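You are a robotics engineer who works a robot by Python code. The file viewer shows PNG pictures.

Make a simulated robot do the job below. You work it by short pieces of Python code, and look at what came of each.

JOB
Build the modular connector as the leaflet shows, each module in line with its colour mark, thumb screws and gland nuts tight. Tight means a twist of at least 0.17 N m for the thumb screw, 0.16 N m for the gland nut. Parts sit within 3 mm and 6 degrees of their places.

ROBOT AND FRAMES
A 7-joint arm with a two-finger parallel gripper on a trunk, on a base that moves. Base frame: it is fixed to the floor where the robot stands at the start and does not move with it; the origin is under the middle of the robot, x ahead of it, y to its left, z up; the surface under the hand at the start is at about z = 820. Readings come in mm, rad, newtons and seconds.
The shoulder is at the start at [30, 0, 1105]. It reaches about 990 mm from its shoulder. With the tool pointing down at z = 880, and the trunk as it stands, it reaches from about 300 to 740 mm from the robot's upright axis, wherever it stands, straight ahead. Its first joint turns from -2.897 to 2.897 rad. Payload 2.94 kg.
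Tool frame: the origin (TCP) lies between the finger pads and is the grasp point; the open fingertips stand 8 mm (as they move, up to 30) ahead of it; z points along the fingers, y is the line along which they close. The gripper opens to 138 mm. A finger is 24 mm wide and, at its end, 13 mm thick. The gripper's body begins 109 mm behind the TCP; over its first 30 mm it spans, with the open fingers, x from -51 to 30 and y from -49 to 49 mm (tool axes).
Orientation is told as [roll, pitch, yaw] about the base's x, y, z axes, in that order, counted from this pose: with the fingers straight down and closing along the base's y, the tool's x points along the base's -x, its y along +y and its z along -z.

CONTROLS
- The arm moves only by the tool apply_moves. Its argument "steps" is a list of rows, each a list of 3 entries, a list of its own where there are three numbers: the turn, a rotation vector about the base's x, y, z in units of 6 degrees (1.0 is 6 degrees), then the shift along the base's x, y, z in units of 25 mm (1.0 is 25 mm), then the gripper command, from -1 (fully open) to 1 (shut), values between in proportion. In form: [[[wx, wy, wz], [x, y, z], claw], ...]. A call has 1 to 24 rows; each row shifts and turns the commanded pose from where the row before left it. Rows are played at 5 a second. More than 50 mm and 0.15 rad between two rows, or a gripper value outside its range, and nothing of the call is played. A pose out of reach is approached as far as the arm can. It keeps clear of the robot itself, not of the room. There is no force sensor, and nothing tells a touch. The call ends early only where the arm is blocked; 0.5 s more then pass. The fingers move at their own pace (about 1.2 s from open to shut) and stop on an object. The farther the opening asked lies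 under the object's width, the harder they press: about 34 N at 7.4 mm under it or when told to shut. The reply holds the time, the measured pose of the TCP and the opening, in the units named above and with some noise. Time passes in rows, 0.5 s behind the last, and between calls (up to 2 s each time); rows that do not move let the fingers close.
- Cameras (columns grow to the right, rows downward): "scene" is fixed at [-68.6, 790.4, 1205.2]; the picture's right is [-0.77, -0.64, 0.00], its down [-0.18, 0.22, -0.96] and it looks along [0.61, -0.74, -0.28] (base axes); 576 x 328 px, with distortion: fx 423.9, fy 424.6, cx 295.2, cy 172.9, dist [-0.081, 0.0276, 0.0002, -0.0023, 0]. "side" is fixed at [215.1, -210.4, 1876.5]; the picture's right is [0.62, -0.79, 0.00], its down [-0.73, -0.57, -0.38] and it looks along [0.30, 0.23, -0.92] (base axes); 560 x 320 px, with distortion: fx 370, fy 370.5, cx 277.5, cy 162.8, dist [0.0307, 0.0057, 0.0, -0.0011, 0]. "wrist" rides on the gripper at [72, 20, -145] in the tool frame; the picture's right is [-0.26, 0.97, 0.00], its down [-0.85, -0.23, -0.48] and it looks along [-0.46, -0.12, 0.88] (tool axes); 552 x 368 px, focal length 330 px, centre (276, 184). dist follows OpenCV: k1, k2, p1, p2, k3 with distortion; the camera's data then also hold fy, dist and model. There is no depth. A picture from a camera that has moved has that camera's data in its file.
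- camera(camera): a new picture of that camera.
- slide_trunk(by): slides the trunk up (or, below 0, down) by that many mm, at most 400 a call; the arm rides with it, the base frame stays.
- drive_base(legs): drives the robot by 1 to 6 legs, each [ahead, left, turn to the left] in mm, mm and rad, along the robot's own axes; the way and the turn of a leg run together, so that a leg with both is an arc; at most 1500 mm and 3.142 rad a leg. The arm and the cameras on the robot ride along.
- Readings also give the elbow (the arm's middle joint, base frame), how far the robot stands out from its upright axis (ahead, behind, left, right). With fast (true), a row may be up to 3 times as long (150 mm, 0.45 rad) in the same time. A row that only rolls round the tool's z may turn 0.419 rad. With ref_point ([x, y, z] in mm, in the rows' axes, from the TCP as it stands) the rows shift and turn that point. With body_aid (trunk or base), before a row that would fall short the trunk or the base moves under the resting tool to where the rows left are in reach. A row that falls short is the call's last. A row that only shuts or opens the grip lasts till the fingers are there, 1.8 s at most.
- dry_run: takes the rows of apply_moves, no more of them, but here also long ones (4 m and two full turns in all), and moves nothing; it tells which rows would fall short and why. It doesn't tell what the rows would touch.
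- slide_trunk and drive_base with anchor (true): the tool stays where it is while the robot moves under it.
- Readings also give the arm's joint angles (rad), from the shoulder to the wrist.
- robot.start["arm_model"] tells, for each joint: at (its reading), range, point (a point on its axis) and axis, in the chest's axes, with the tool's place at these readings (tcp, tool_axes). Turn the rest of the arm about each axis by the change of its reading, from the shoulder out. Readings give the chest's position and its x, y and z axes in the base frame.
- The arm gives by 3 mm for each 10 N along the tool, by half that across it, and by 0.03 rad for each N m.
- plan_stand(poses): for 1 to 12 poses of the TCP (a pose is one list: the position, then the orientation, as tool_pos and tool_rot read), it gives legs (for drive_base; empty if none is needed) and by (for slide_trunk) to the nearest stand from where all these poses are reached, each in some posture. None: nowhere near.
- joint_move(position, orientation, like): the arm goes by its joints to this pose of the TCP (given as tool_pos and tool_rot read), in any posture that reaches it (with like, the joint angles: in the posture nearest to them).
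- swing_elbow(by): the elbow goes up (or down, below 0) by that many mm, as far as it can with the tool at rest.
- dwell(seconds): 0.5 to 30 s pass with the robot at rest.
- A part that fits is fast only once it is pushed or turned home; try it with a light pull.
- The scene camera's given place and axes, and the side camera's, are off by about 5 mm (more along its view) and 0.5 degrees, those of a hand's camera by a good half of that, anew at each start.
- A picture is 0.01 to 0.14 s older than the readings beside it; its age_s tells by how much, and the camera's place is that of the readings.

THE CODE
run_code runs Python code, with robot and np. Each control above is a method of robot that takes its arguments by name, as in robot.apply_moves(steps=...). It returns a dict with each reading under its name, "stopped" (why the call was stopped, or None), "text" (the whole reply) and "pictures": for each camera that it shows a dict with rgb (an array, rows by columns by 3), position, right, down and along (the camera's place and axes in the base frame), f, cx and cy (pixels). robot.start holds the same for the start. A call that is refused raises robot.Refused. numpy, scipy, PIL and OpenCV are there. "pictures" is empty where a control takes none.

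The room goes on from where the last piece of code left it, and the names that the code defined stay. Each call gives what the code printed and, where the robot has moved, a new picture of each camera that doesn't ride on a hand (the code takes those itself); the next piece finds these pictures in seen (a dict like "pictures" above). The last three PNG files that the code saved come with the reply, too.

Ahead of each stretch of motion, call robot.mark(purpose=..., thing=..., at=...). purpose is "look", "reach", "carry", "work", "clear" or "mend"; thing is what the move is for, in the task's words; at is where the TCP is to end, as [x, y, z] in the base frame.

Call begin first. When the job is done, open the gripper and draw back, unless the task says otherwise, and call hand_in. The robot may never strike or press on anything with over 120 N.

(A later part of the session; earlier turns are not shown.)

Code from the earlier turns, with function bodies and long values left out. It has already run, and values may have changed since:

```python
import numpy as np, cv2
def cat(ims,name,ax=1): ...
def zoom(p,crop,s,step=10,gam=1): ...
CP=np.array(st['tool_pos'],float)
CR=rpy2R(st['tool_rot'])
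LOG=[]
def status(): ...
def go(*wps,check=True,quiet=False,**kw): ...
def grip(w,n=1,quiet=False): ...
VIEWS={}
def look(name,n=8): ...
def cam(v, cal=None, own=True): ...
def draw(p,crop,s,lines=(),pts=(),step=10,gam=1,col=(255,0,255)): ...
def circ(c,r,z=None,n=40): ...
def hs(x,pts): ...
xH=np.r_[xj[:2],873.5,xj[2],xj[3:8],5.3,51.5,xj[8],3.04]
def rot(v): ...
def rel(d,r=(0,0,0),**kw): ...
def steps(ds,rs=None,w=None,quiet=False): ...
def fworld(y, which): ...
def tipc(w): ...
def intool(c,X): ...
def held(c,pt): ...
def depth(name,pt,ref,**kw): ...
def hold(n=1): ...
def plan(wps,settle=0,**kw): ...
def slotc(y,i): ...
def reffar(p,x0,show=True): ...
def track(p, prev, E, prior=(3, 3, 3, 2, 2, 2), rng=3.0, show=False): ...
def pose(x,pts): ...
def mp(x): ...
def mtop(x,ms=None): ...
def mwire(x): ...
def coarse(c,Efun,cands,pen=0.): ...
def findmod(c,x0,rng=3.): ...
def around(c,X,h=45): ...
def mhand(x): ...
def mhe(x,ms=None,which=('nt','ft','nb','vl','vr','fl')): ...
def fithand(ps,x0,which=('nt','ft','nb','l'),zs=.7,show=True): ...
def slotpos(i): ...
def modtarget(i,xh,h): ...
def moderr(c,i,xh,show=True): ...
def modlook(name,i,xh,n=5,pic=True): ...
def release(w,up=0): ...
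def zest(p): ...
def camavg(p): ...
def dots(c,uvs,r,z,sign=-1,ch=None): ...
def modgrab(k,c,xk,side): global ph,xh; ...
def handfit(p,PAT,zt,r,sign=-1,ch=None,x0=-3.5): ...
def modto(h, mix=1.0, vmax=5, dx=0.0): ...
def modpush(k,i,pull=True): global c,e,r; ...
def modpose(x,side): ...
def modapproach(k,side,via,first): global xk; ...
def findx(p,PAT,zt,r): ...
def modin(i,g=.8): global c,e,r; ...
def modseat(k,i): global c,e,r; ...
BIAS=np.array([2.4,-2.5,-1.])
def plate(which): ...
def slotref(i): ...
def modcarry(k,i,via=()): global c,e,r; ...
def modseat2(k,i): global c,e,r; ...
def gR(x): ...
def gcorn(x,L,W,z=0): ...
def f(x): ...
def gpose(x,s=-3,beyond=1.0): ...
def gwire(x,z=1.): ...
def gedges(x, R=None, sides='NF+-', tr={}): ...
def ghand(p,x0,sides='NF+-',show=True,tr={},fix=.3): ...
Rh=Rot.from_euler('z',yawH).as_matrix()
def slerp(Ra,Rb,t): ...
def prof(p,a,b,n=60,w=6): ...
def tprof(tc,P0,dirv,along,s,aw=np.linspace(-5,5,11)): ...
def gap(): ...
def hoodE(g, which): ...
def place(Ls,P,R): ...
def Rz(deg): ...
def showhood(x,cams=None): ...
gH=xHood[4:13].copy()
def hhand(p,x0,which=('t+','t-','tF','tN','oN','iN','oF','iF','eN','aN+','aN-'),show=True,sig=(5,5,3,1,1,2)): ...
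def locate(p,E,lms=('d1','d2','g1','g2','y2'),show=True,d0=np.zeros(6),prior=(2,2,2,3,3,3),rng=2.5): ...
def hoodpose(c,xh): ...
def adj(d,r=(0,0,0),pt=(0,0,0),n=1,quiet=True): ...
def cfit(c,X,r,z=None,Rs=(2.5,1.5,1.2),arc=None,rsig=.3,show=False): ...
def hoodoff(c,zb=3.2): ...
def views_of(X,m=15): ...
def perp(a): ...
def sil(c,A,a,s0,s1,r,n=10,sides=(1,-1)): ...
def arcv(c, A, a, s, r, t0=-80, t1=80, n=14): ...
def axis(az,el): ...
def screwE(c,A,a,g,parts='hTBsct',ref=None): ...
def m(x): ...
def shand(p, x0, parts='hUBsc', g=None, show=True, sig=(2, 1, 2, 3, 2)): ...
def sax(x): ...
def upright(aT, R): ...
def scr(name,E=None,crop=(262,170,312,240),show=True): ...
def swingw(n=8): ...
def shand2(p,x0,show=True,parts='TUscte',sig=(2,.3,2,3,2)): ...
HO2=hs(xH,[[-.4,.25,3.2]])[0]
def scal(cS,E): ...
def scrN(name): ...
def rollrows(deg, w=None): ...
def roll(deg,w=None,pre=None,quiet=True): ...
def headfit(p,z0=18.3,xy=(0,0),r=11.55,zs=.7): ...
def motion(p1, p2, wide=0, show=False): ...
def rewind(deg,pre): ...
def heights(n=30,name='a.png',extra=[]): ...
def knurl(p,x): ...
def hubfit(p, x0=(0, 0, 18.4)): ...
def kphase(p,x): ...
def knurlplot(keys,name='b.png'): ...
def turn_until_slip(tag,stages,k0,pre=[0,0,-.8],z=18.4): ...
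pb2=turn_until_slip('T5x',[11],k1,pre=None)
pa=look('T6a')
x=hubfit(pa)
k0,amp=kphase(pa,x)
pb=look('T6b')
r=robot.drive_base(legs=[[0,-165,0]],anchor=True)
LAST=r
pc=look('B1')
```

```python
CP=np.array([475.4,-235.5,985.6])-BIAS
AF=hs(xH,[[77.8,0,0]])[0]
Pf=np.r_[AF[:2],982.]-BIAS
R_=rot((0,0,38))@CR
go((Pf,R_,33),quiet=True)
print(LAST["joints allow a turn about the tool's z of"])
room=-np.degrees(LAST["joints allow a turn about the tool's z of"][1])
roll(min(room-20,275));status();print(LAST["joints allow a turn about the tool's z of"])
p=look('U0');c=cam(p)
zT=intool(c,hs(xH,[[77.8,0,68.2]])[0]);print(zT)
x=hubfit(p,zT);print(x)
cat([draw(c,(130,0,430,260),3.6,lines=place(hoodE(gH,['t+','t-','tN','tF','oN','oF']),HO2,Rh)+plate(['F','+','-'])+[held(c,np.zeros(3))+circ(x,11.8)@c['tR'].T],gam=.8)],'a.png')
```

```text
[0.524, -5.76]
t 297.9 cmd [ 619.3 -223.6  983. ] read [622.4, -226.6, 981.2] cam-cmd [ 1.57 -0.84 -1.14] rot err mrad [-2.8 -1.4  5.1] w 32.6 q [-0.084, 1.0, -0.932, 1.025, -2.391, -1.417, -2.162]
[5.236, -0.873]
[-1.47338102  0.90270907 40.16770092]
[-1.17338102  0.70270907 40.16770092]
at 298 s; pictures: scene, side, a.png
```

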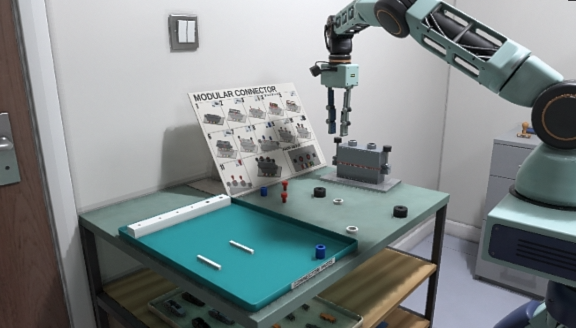

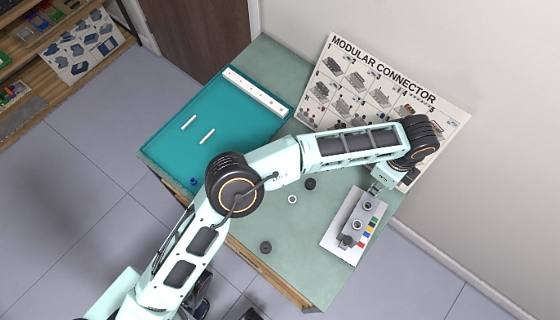

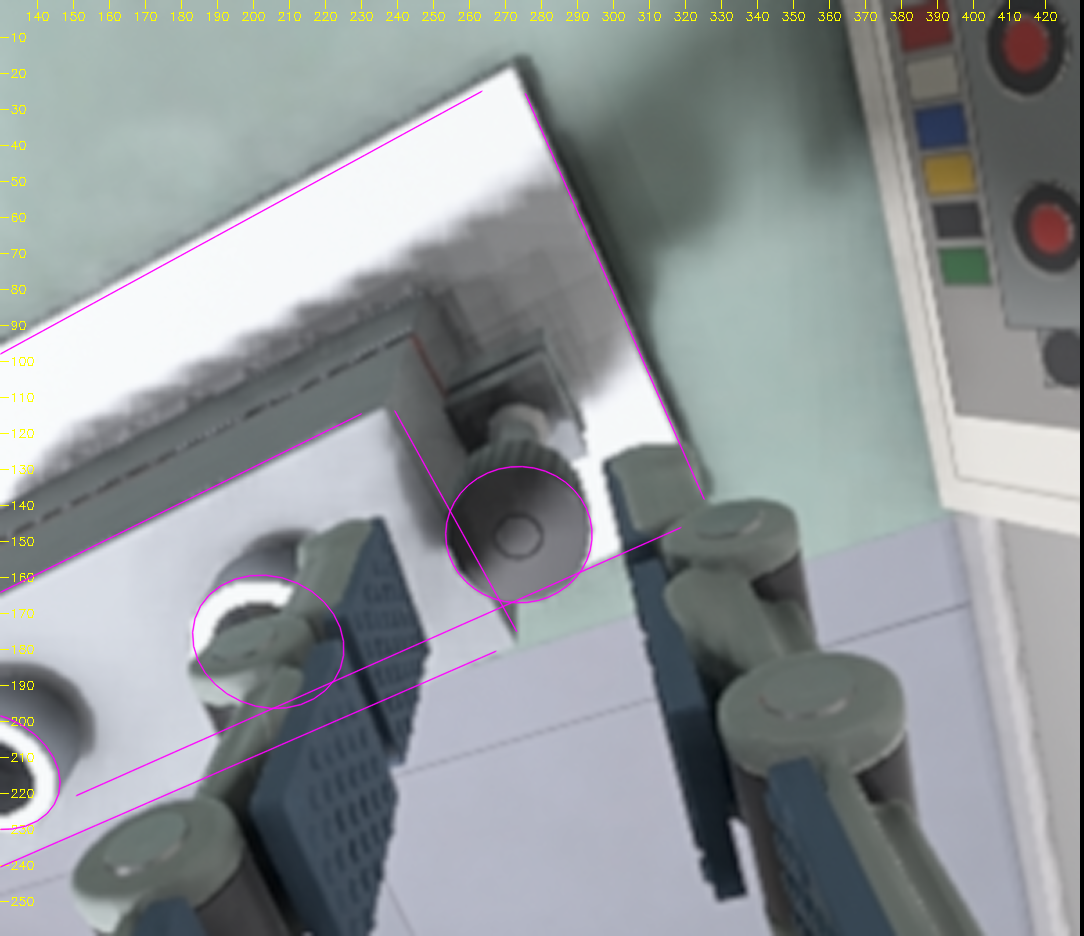

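```python
d=CR@np.array([x[0],x[1],x[2]-18.2])
go((CP+d,rot((0,0,36))@CR,33),vmax=12,quiet=True)
p=look('U1o');x=hubfit(p,(0,0,18.2));print('open',x);status();print(LAST["joints allow a turn about the tool's z of"])
robot.mark(purpose='work',thing='thumb screw',at=[float(v) for v in CP+[0,0,-3]])
def stroke(tag,deg,g=19,pre=[0,0,-1.]):
    grip(g,quiet=True)
    pa=look(tag+'a');xa=hubfit(pa);k0,amp=kphase(pa,xa);w0=LAST['width']
    roll(-deg,pre=pre)
    pb=look(tag+'b');xb=hubfit(pb);k,amp=kphase(pb,xb);dk=(k-k0+6.43)%12.86-6.43
    print(tag,'hub',xa.round(1),xb.round(1),'knurl shift',round(dk,1),'amp',round(amp,2),'w',w0,LAST['width']);status()
    return pa,pb,dk
off=CR@np.array([x[0],x[1],0]);print(off)
if np.linalg.norm(off)>1.0: steps([off*.7],quiet=True)
pa,pb,dk=stroke('U1',325)
print(LAST["joints allow a turn about the tool's z of"])
grip(33,quiet=True);pc=look('U1c');motion(pb,pc);print(hubfit(pc))
heights(extra=[zoom(pa,(240,100,310,195),6,gam=.6),zoom(pb,(240,100,310,195),6,gam=.6)])
```

```text
open [ 0.2  0.4 18.2]
t 299.5 cmd [ 619.9 -224.9  961. ] read [621.6, -227.0, 959.0] cam-cmd [ 1.95 -2.38 -1.81] rot err mrad [ 0.7 -3.4  6.1] w 32.7 q [-0.045, 0.984, -0.813, 1.052, -2.47, -1.344, -2.766]
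[5.934, -0.349]
[ 0.24183233  0.37618762 -0.        ]
U1 hub [ 0.1 -0.1 18.4] [ 0.2 -0.1 18.4] knurl shift 1.5 amp 1.3 w 23.7 23.7
t 303.9 cmd [ 619.9 -224.9  960. ] read [623.6, -225.7, 957.9] cam-cmd [ 3.7  -2.83 -1.8 ] rot err mrad [ 3.  -1.3  4.8] w 23.7 q [-0.192, 1.283, -1.463, 1.044, -1.869, -1.627, 2.721]
[0.175, -5.934]
moved [0.05 0.07 0.07] mm, turned [-0.29 -0.06 -1.03] mrad (base axes); n 6000 rms 0.81  twist ~ 0.034 Nm
[ 0.3 -0.2 18.4]
at 305 s; pictures: scene, side, a.png
```

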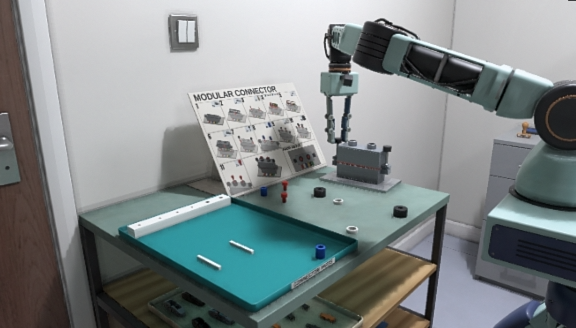

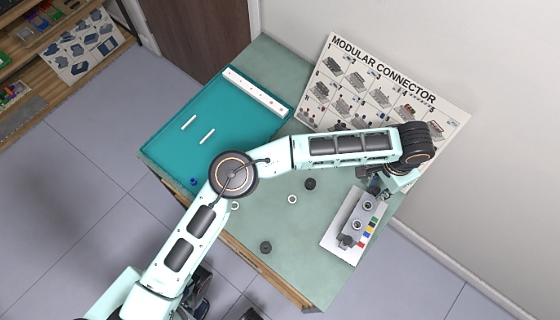

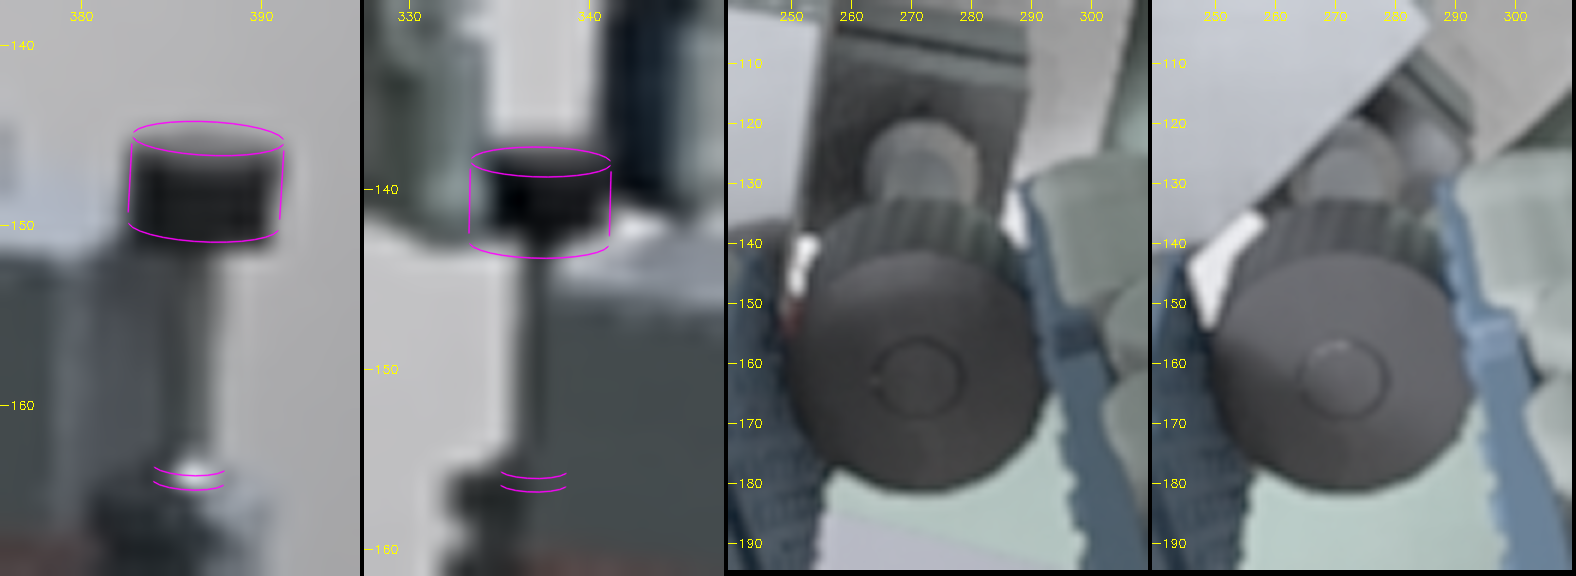

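```python
for i in (2,3,4):
    rewind(325,[0,0,.9])
    pa,pb,dk=stroke('U%d'%i,325,pre=[0,0,-1.])
    if abs(dk)>2.5: break
    grip(33,quiet=True);pc=look('U%dc'%i);motion(pb,pc)
heights(extra=[zoom(pa,(240,100,310,195),6,gam=.6),zoom(pb,(240,100,310,195),6,gam=.6)])
```

```text
U2 hub [ 0.2 -0.2 18.4] [ 0.2  0.2 18.4] knurl shift -4.0 amp 1.3 w 24.0 24.0
t 313.2 cmd [ 619.9 -224.9  959.9] read [622.7, -226.6, 958.6] cam-cmd [ 3.06 -3.03 -0.79] rot err mrad [ 2.6 -2.8  7.5] w 24.0 q [-0.194, 1.281, -1.459, 1.052, -1.871, -1.62, 2.714]
at 313 s; pictures: scene, side, a.png
```

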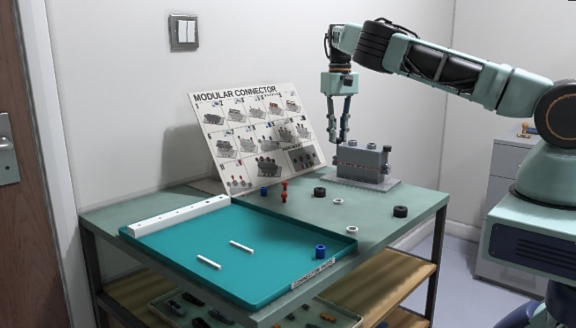

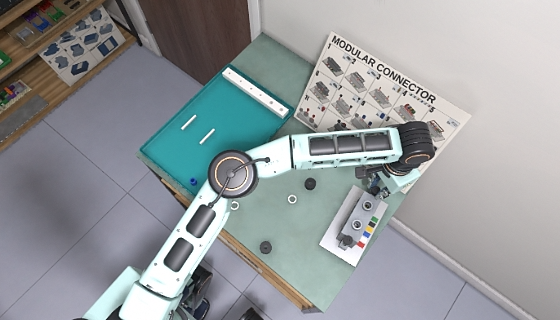

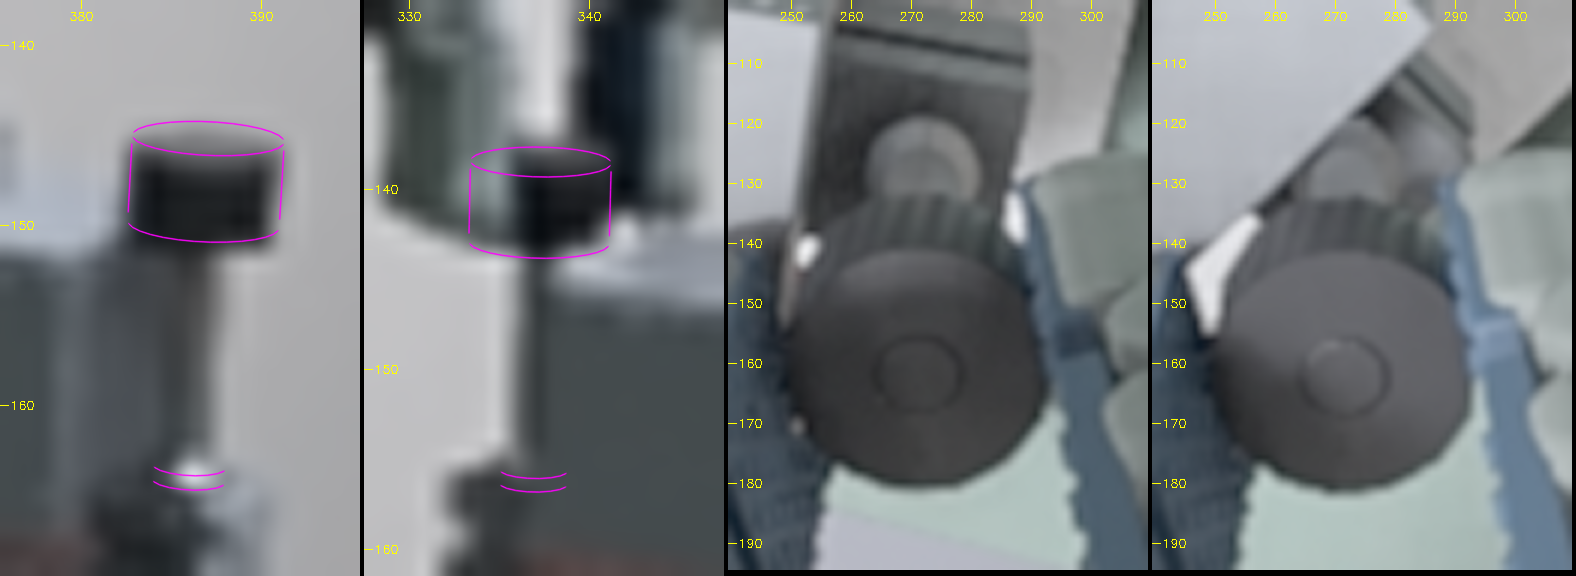

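```python
grip(33,quiet=True);pc=look('U2c');d=motion(pb,pc)
if abs(d[5])<5:
  for i in (3,4):
    rewind(325,[0,0,.9])
    pa,pb,dk=stroke('U%d'%i,325,pre=[0,0,-1.])
    grip(33,quiet=True);pc=look('U%dc'%i);d=motion(pb,pc)
    if d[5]<-4.5: break
heights(extra=[zoom(pa,(240,100,310,195),6,gam=.6),zoom(pb,(240,100,310,195),6,gam=.6)])
```

```text
moved [-0.22 -0.28  0.75] mm, turned [ 0.04 -1.01 -0.27] mrad (base axes); n 6000 rms 0.99  twist ~ 0.009 Nm
U3 hub [ 0.6  0.4 18.4] [ 0.   0.3 18.4] knurl shift -0.6 amp 1.17 w 23.9 23.3
t 322.7 cmd [ 619.9 -224.9  959.8] read [622.0, -226.7, 958.5] cam-cmd [ 1.66 -1.73 -0.74] rot err mrad [2.  5.4 7.4] w 23.3 q [-0.192, 1.29, -1.47, 1.042, -1.864, -1.632, 2.717]
moved [ 1.02 -0.91 -0.01] mm, turned [-2.63 -2.8  -4.62] mrad (base axes); n 6000 rms 1.15  twist ~ 0.154 Nm
at 323 s; pictures: scene, side, a.png
```

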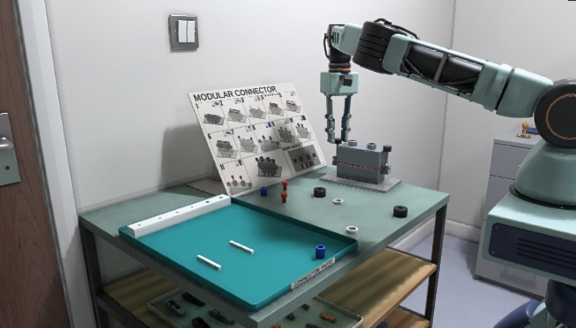

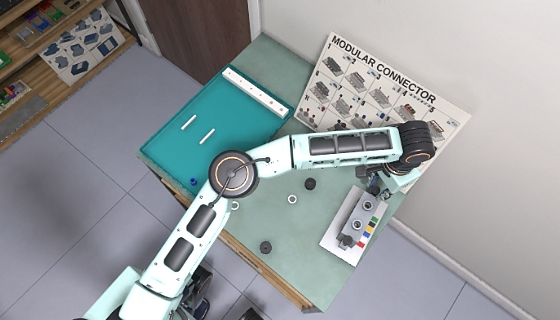

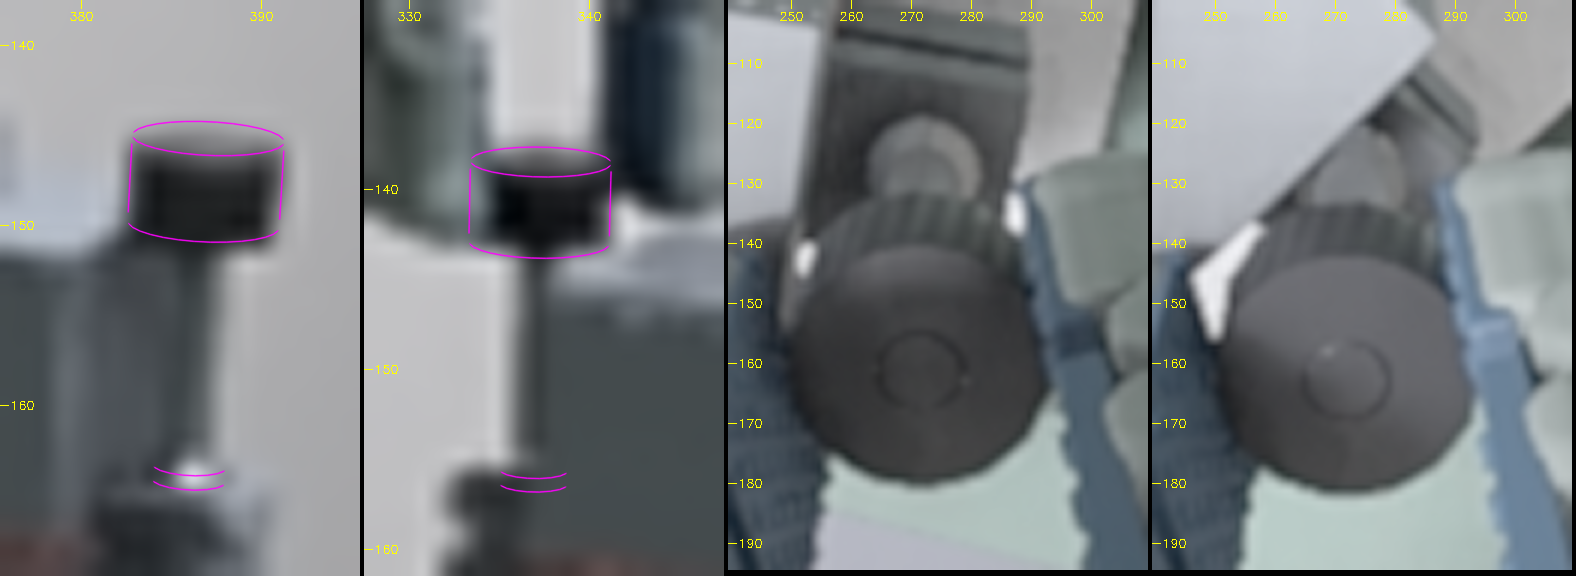

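```python
def staged(tag,stages,g=16.5,pre=[0,0,-1.],z=18.4,k0=None):
    if k0 is None:
        grip(g,quiet=True);pa=look(tag+'a');xa=hubfit(pa);k0,amp=kphase(pa,xa);print('start',round(k0,1),xa.round(1),'w',LAST['width'])
    tot=0;w0=LAST['width']
    for i,s in enumerate(stages):
        roll(-s,pre=pre if i==0 else None);tot+=s
        p=look(tag+str(i));x=hubfit(p,(0,0,z));k,amp=kphase(p,x);dk=(k-k0+6.43)%12.86-6.43
        print('turned',tot,'knurl shift',round(dk,1),'amp',round(amp,2),'hub',x.round(1));status()
        if abs(dk)>3 or LAST['width']>w0+.25: break
    return p,k0,tot
rewind(325,[0,0,.9])
pb,k0,tot=staged('U4',[225,100])
heights(extra=[zoom(pb,(240,100,310,195),6,gam=.6)])
```

```text
start 0.0 [ 1.4  0.2 18.4] w 23.4
turned 225 knurl shift 0.4 amp 1.19 hub [ 1.4  0.1 18.4]
t 330.4 cmd [ 619.9 -224.9  959.7] read [622.6, -225.9, 958.7] cam-cmd [ 2.55 -0.34 -0.54] rot err mrad [ 6.5  3.7 10.6] w 23.4 q [-0.176, 1.218, -1.337, 1.037, -1.988, -1.567, 0.997]
turned 325 knurl shift -0.2 amp 1.26 hub [ 1.5  0.2 18.4]
t 332.1 cmd [ 619.9 -224.9  959.7] read [622.3, -227.3, 958.9] cam-cmd [ 2.66 -2.8  -2.27] rot err mrad [-1.6 -1.5 11.5] w 23.4 q [-0.195, 1.29, -1.478, 1.045, -1.861, -1.63, 2.712]
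at 332 s; pictures: scene, side, a.png
```

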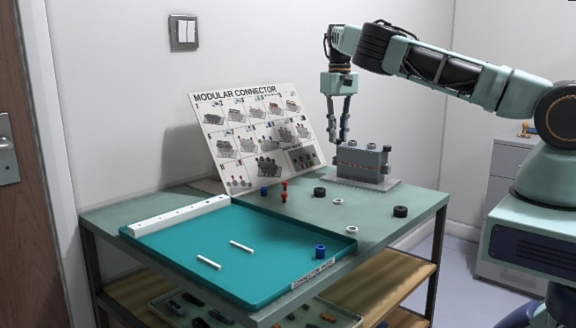

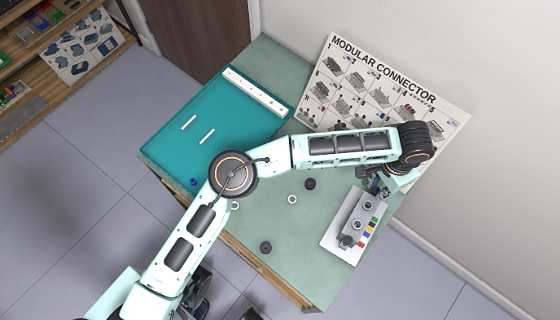

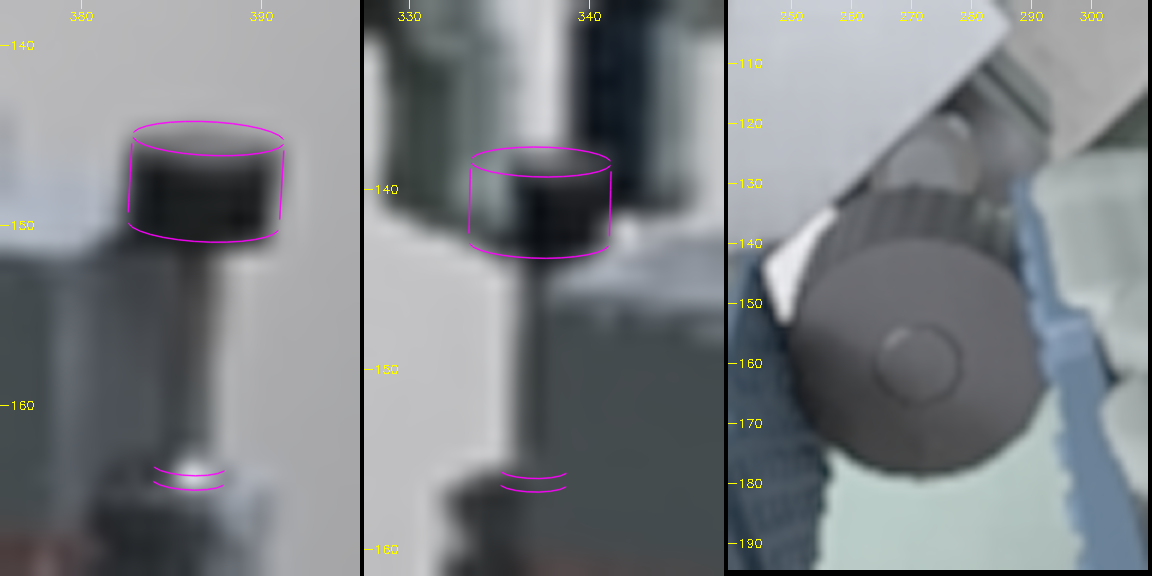

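```python
grip(33,quiet=True);pc=look('U4c');d=motion(pb,pc);status()
rewind(271,[0,0,.5])
pb,k0,tot=staged('U5',[71,45,32,32,32,32,20])
heights(extra=[zoom(pb,(240,100,310,195),6,gam=.6)])
```

```text
moved [-0.39  0.41  0.63] mm, turned [-0.32 -0.6  -2.21] mrad (base axes); n 6000 rms 1.01  twist ~ 0.074 Nm
t 332.6 cmd [ 619.9 -224.9  959.7] read [621.9, -226.9, 959.4] cam-cmd [ 2.23 -2.47 -1.73] rot err mrad [-1.9 -1.9  9.5] w 32.9 q [-0.197, 1.29, -1.478, 1.049, -1.861, -1.63, 2.714]
start 0.8 [ 0.7  0.3 18.4] w 23.7
turned 71 knurl shift -1.0 amp 1.76 hub [ 0.7  0.4 18.4]
t 338.7 cmd [ 619.9 -224.9  959.2] read [622.9, -226.4, 959.4] cam-cmd [ 2.1  -0.85 -0.93] rot err mrad [-2.9 -3.2 12.3] w 23.7 q [-0.154, 1.124, -1.159, 1.054, -2.161, -1.466, -0.707]
turned 116 knurl shift 4.8 amp 2.09 hub [ 1.4  0.4 18.4]
t 339.8 cmd [ 619.9 -224.9  959.2] read [621.7, -226.7, 958.9] cam-cmd [ 1.31 -1.01 -0.92] rot err mrad [0.2 6.  7.9] w 23.7 q [-0.168, 1.169, -1.241, 1.044, -2.086, -1.513, 0.065]
at 340 s; pictures: scene, side, a.png
```

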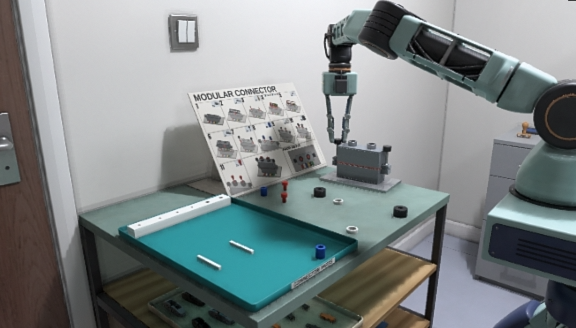

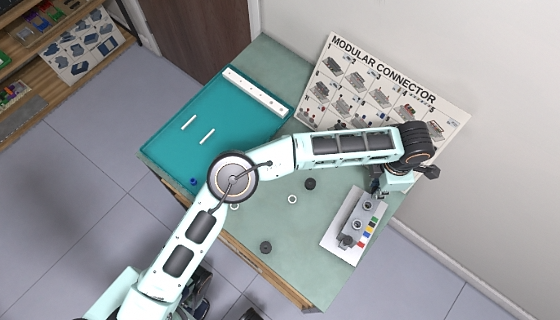

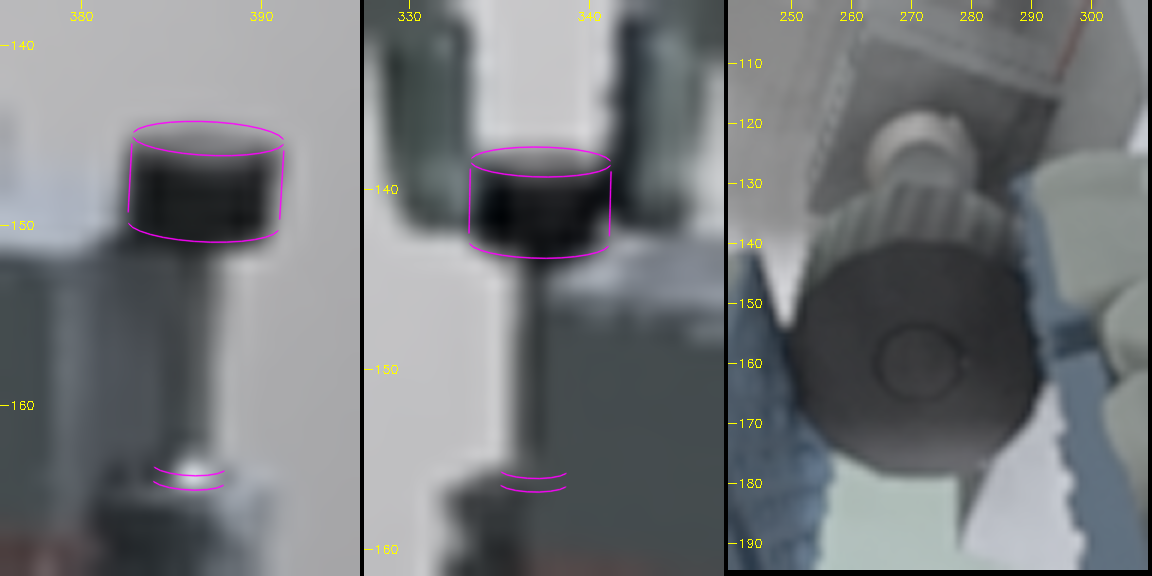

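```python
k1=kphase(pb,hubfit(pb))[0]
roll(-5);p5=look('U5s');status()
knurlplot(['U5a','U50','U51','U5s'])
cat([zoom(VIEWS[k],(245,120,300,190),8,gam=.5,step=0) for k in ('U5a','U50','U51','U5s')],'a.png')
```

```text
t 340.3 cmd [ 619.9 -224.9  959.2] read [622.4, -225.9, 957.9] cam-cmd [ 2.95 -0.46 -0.91] rot err mrad [ 3.7  2.2 12.8] w 23.1 q [-0.162, 1.173, -1.246, 1.038, -2.077, -1.52, 0.145]
U5a [ 0.7  0.3 18.4] [0.75 1.97]
U50 [ 0.7  0.4 18.4] [-0.26  1.76]
U51 [ 1.4  0.4 18.4] [5.58 2.09]
U5s [ 0.6  0.4 18.4] [1.14 2.02]
at 340 s; pictures: scene, side, b.png, a.png
```

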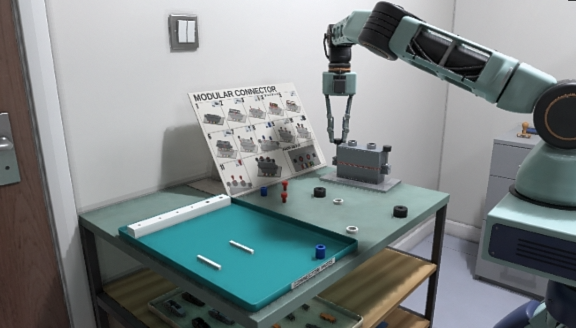

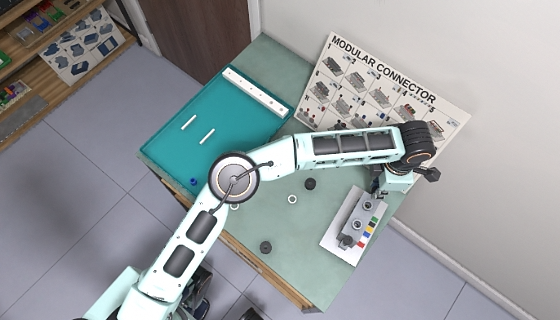

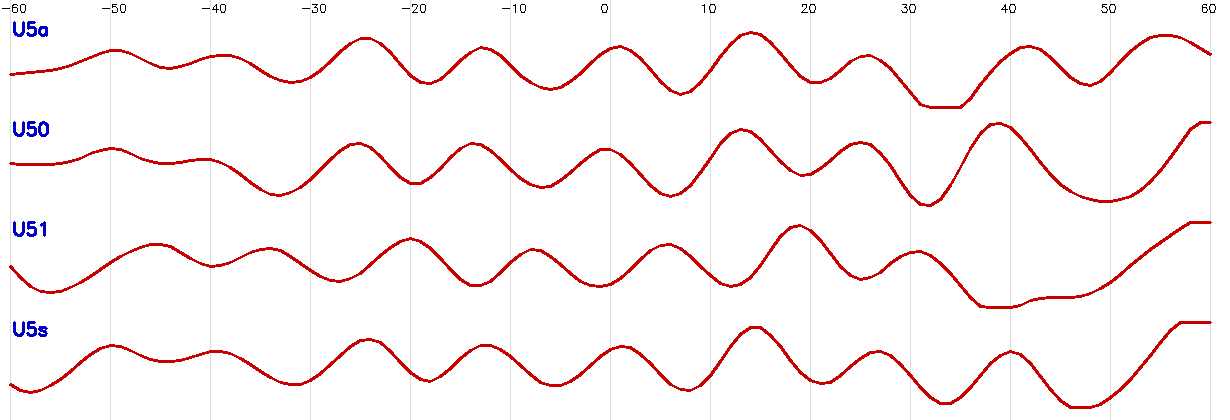

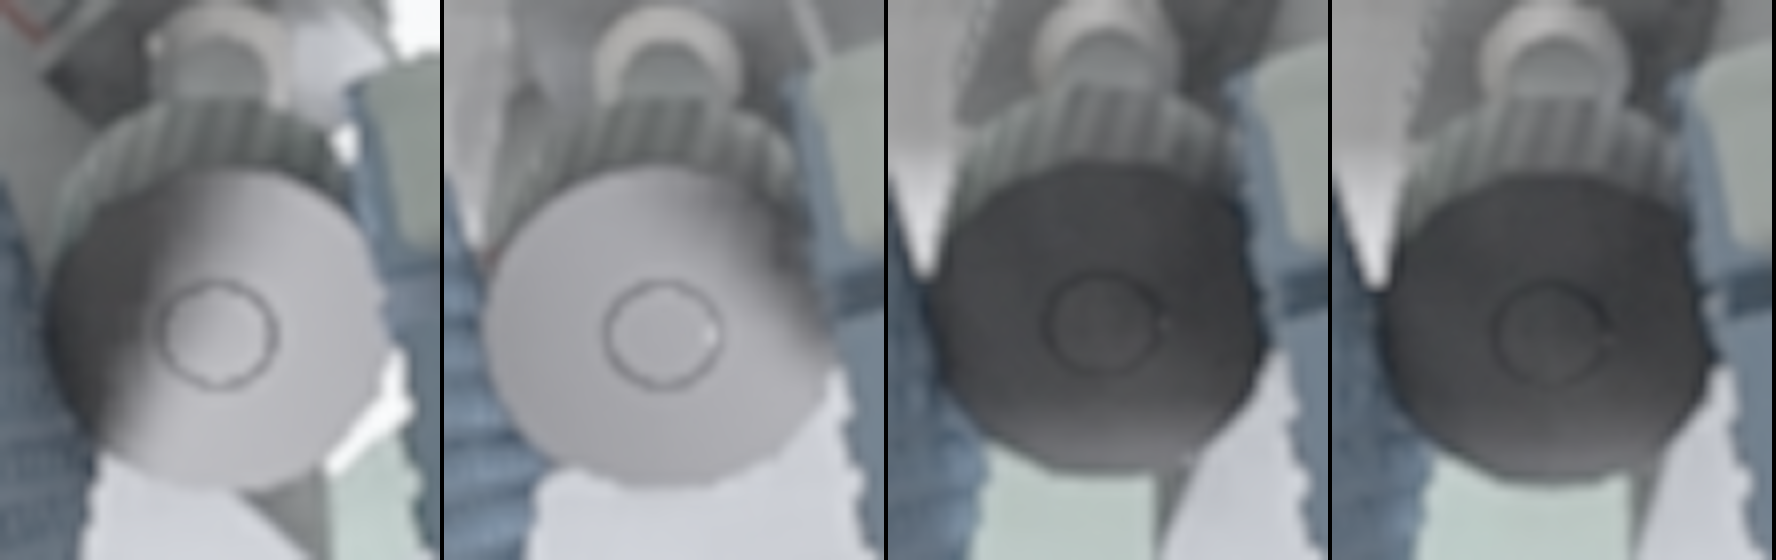

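```python
steps([[0,0,0]]*3,[CR[:,2]*2]*3,quiet=True);status()
pb=look('U5t',4)
grip(33,quiet=True);status()
pc=look('U5c');d=motion(pb,pc)
knurlplot(['U5s','U5t','U5c'])
```

```text
t 341.1 cmd [ 619.9 -224.9  959.2] read [622.3, -225.9, 957.9] cam-cmd [ 3.42 -0.08 -1.71] rot err mrad [ 3.6  2.9 18.6] w 23.4 q [-0.164, 1.176, -1.257, 1.038, -2.068, -1.524, 0.239]
t 341.7 cmd [ 619.9 -224.9  959.2] read [622.1, -227.6, 958.1] cam-cmd [ 1.39 -1.7   0.48] rot err mrad [3.4 3.7 7.8] w 32.7 q [-0.166, 1.176, -1.257, 1.044, -2.066, -1.524, 0.246]
moved [-0.93 -1.   -0.15] mm, turned [ -1.5    0.85 -11.04] mrad (base axes); n 6000 rms 1.35  twist ~ 0.368 Nm
U5s [ 0.6  0.4 18.4] [1.14 2.02]
U5t [ 0.8  0.3 18.4] [-3.12  1.96]
U5c [ 0.2 -1.3 18.4] [-2.99  1.84]
at 342 s; pictures: scene, side, b.png
```

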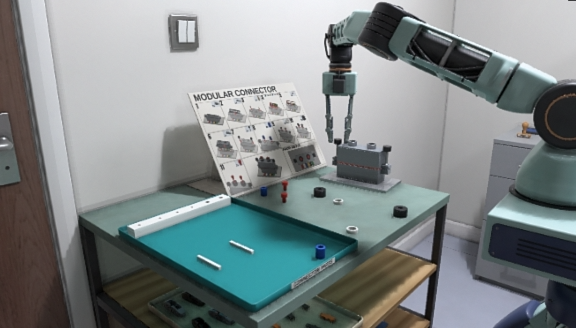

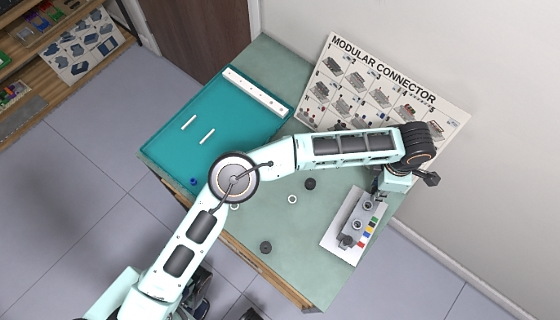

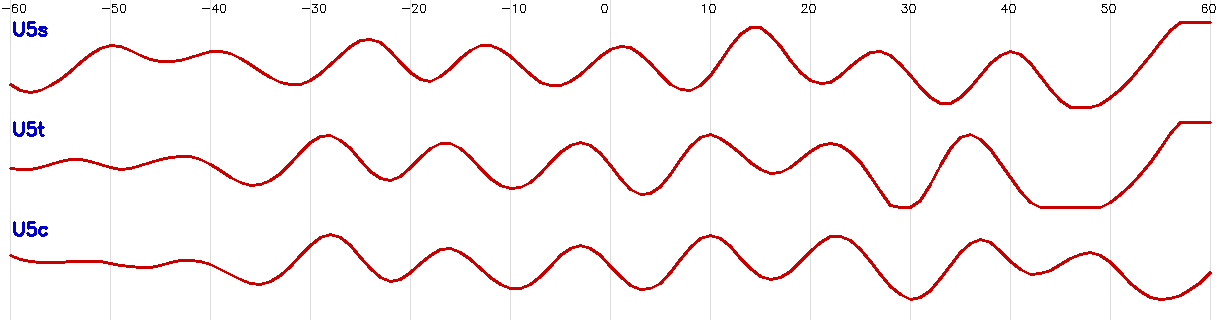

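```python
def bestviews(X,n=4,m=25):
    v=[t for t in views_of(X,m) if 'tp' in VIEWS[t[0]]];v.sort(key=lambda t:t[2]);return v[:n]
for nm,X in (('seal1',[354,215.6,835]),('seal2',[680.8,30.4,831]),('wash1',[374,74,823]),('wash2',[489,-47,823]),('nut1',[336,-74,830]),('nut2',[565,-62,830]),('plug1',[601,36,835]),('plug2',[662,-36,835])):
    print(nm,bestviews(X,12))
cat([np.rot90(zoom(VIEWS['S2f'],(240,70,552,290),5,step=0),2)],'a.png')
cat([np.rot90(zoom(VIEWS['S2c'],(0,180,552,368),3.4,step=0),2)],'b.png')
```

```text
seal1 [('Gyellow', array([120.,  90.]), 175), ('Ayellow', array([152.,  86.]), 205), ('W35', array([485., 317.]), 301), ('Ared', array([405., 330.]), 312), ('W0', array([283.,  65.]), 379), ('W1', array([137., 242.]), 501), ('W7', array([424., 320.]), 542)]
seal2 [('Gblack', array([178.,  75.]), 173), ('Ablack', array([196.,  68.]), 200), ('S1b', array([ 36., 220.]), 207), ('W36', array([ 26., 218.]), 212), ('S1a', array([ 61., 195.]), 235), ('W35', array([ 55., 198.]), 244), ('S2c', array([244., 218.]), 324), ('U51', array([123., 290.]), 364), ('U5s', array([144., 297.]), 371), ('U5t', array([165., 306.]), 377), ('T4_1', array([ 48., 305.]), 378), ('W2', array([181., 309.]), 380)]
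wash1 [('W36', array([497., 215.]), 223), ('Gred', array([407., 225.]), 227), ('W35', array([471., 179.]), 247), ('Gyellow', array([131., 273.]), 252), ('Ared', array([383., 199.]), 257), ('Ayellow', array([154., 251.]), 282), ('T3_1', array([510., 281.]), 368), ('T4_2', array([500., 286.]), 373), ('T5_0', array([ 89., 308.]), 391), ('T4_0', array([102., 315.]), 397), ('W14', array([452., 313.]), 401), ('W10', array([451., 310.]), 403)]
wash2 [('W36', array([313.,  47.]), 172), ('Gred', array([200.,  69.]), 178), ('W35', array([296.,  34.]), 200), ('S2e', array([ 74., 126.]), 202), ('S2d', array([ 82., 121.]), 206), ('Ared', array([200.,  57.]), 207), ('Gblue', array([400., 230.]), 230), ('Bred', array([526.,  57.]), 240), ('Ablue', array([384., 209.]), 259), ('S2k', array([508.,  90.]), 274), ('T3a', array([ 47., 125.]), 283), ('T5_2', array([487., 151.]), 295)]
nut1 [('Gblue', array([174., 232.]), 222), ('Ablue', array([183., 210.]), 250), ('T4a', array([ 43., 166.]), 292), ('W23', array([470., 266.]), 294), ('W24', array([471., 267.]), 294), ('W25', array([470., 265.]), 295), ('T3_1', array([504., 169.]), 295), ('T4_2', array([499., 176.]), 298), ('W9', array([522., 226.]), 303), ('W22', array([466., 258.]), 304), ('W20', array([465., 256.]), 305), ('W21', array([466., 256.]), 306)]
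nut2 [('W36', array([159.,  37.]), 163), ('Gred', array([46., 64.]), 170), ('W35', array([164.,  33.]), 193), ('S2e', array([ 62., 254.]), 197), ('Ared', array([69., 51.]), 199), ('S2d', array([ 69., 247.]), 201), ('W42', array([527.,  50.]), 210), ('W41', array([524.,  50.]), 212), ('W43', array([524.,  52.]), 212), ('W46', array([523.,  49.]), 214), ('W44', array([523.,  50.]), 215), ('S2c', array([ 75., 212.]), 216)]
plug1 [('W17', array([132.,  87.]), 165), ('W18', array([132.,  87.]), 166), ('S2e', array([227., 299.]), 180), ('S2d', array([230., 294.]), 184), ('W16', array([146.,  72.]), 191), ('W36', array([147., 215.]), 207), ('Gred', array([ 61., 231.]), 214), ('W35', array([159., 190.]), 237), ('Ared', array([ 76., 200.]), 243), ('S2c', array([233., 202.]), 247), ('T5_2', array([525., 264.]), 342), ('T3_2', array([516., 270.]), 347)]
plug2 [('W35', array([ 28., 108.]), 208), ('W34', array([511.,  61.]), 251), ('W33', array([507.,  57.]), 253), ('W32', array([503.,  51.]), 254), ('W31', array([497.,  36.]), 258), ('W39', array([527., 172.]), 266), ('W37', array([524., 167.]), 270), ('U50', array([ 42., 137.]), 275), ('Bblack', array([521., 184.]), 280), ('Byellow', array([520., 200.]), 285), ('H5', array([526., 225.]), 285), ('H4', array([524., 226.]), 286)]
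at 342 s; pictures: a.png, b.png
```

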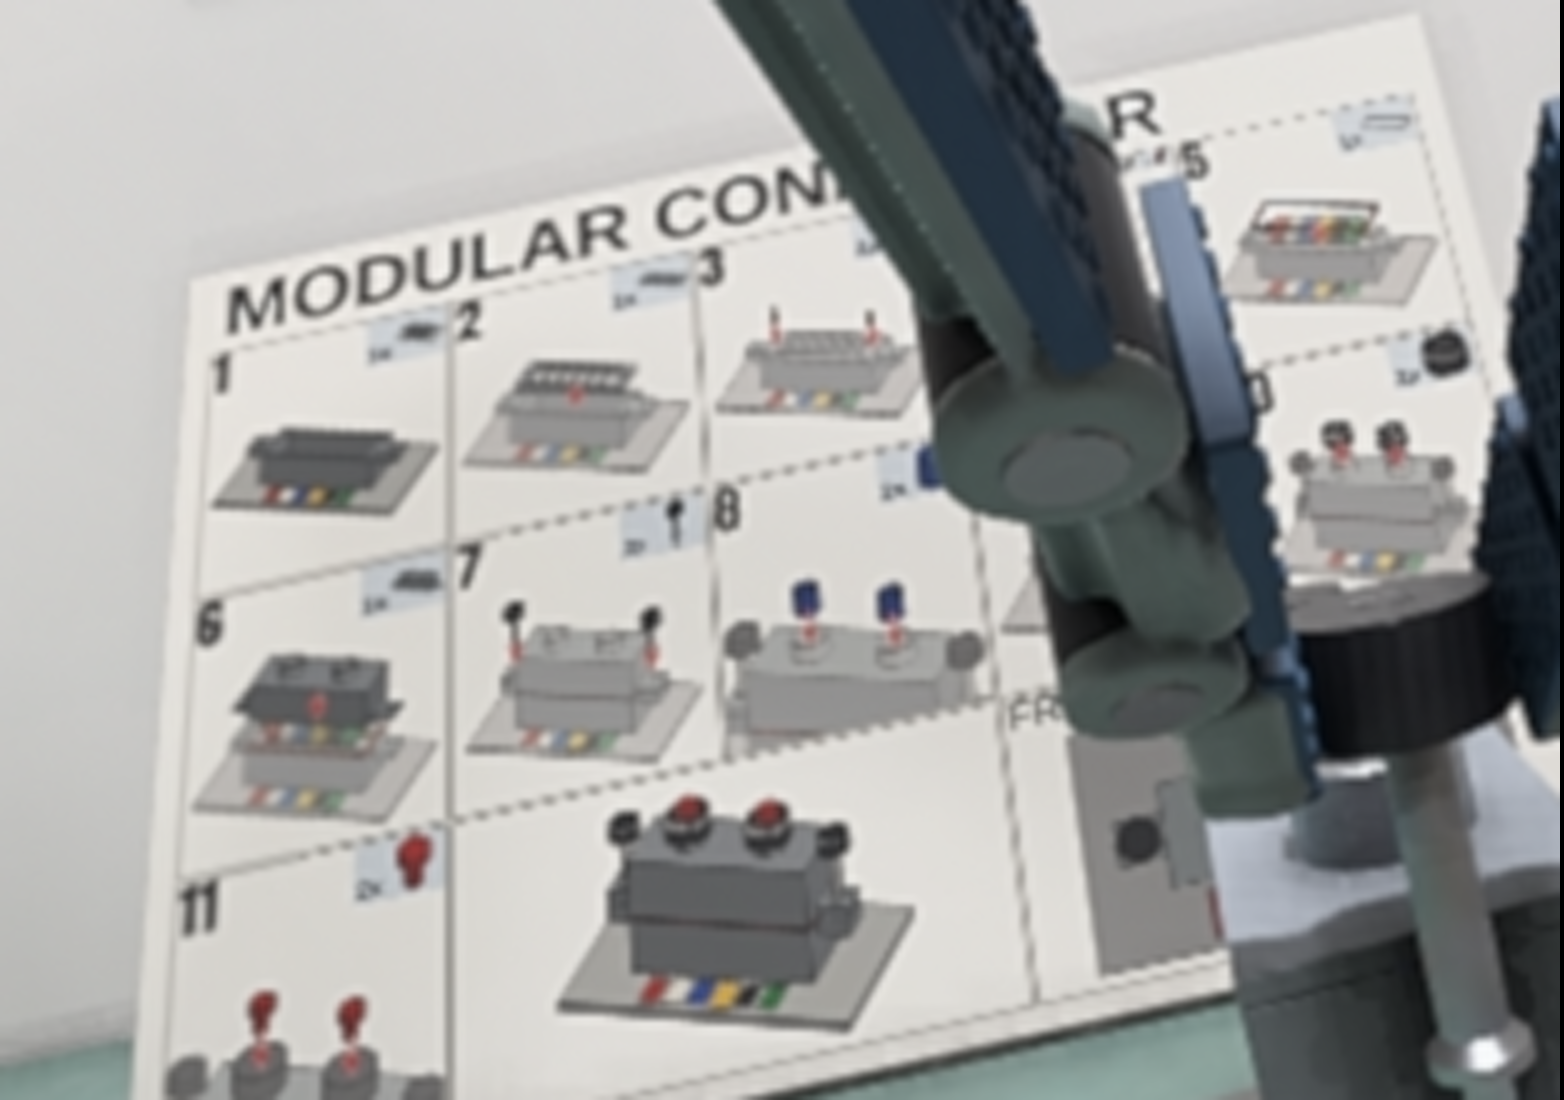

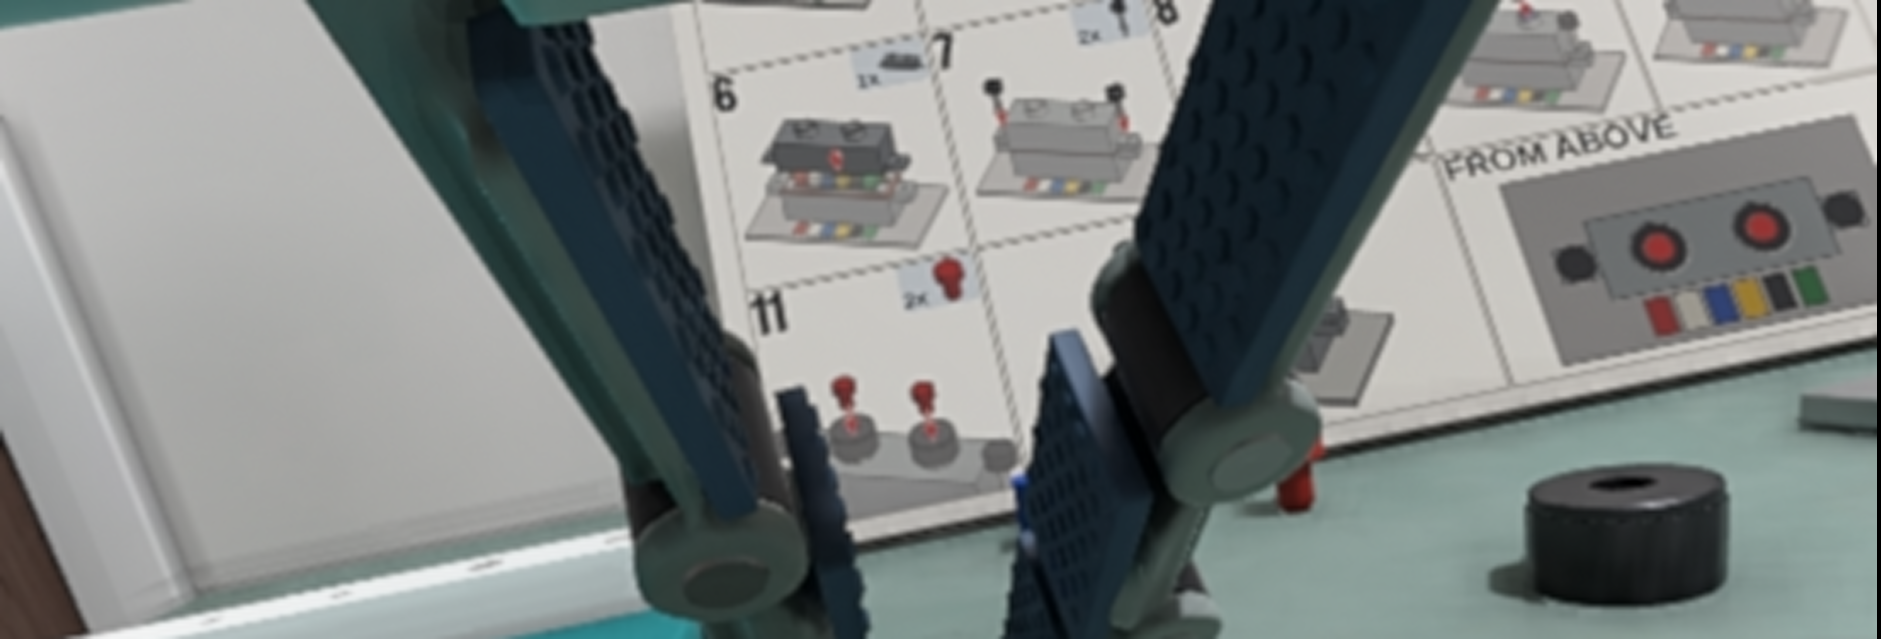

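```python
PARTS={'seal1':([354,215.6,835],('Gyellow','Ayellow','W35')),'seal2':([680.8,30.4,831],('Gblack','Ablack','S1a')),'wash1':([374,74,823],('W36','Gred','Gyellow')),'wash2':([489,-47,823],('W36','Gred','S2e')),
'nut1':([336,-74,830],('Gblue','Ablue','T4a')),'nut2':([565,-62,830],('W36','S2e','S2c')),'plug1':([601,36,835],('W17','W16','W36')),'plug2':([662,-36,835],('W35','W34','H5'))}
rowsI=[]
for nm,(X,ks) in PARTS.items():
    ims=[]
    for k in ks:
        c=cam(k);dd=np.dot(np.array(X)-np.array(c['position']),c['along']);h=22*330/dd;ims.append(zoom(c,around(c,X,h),115/h,gam=.7))
    rowsI.append(cat(ims,None))
cat([cat(rowsI[0:2],None),cat(rowsI[2:4],None),cat(rowsI[4:6],None),cat(rowsI[6:8],None)],'a.png',0)
# leaflet step 9
for k in ('W31','W32','W33','W34'):
    pass
cat([np.rot90(zoom(VIEWS['W34'],(230,170,480,330),7,step=0),2)],'b.png')
```

```text
at 342 s; pictures: a.png, b.png
```

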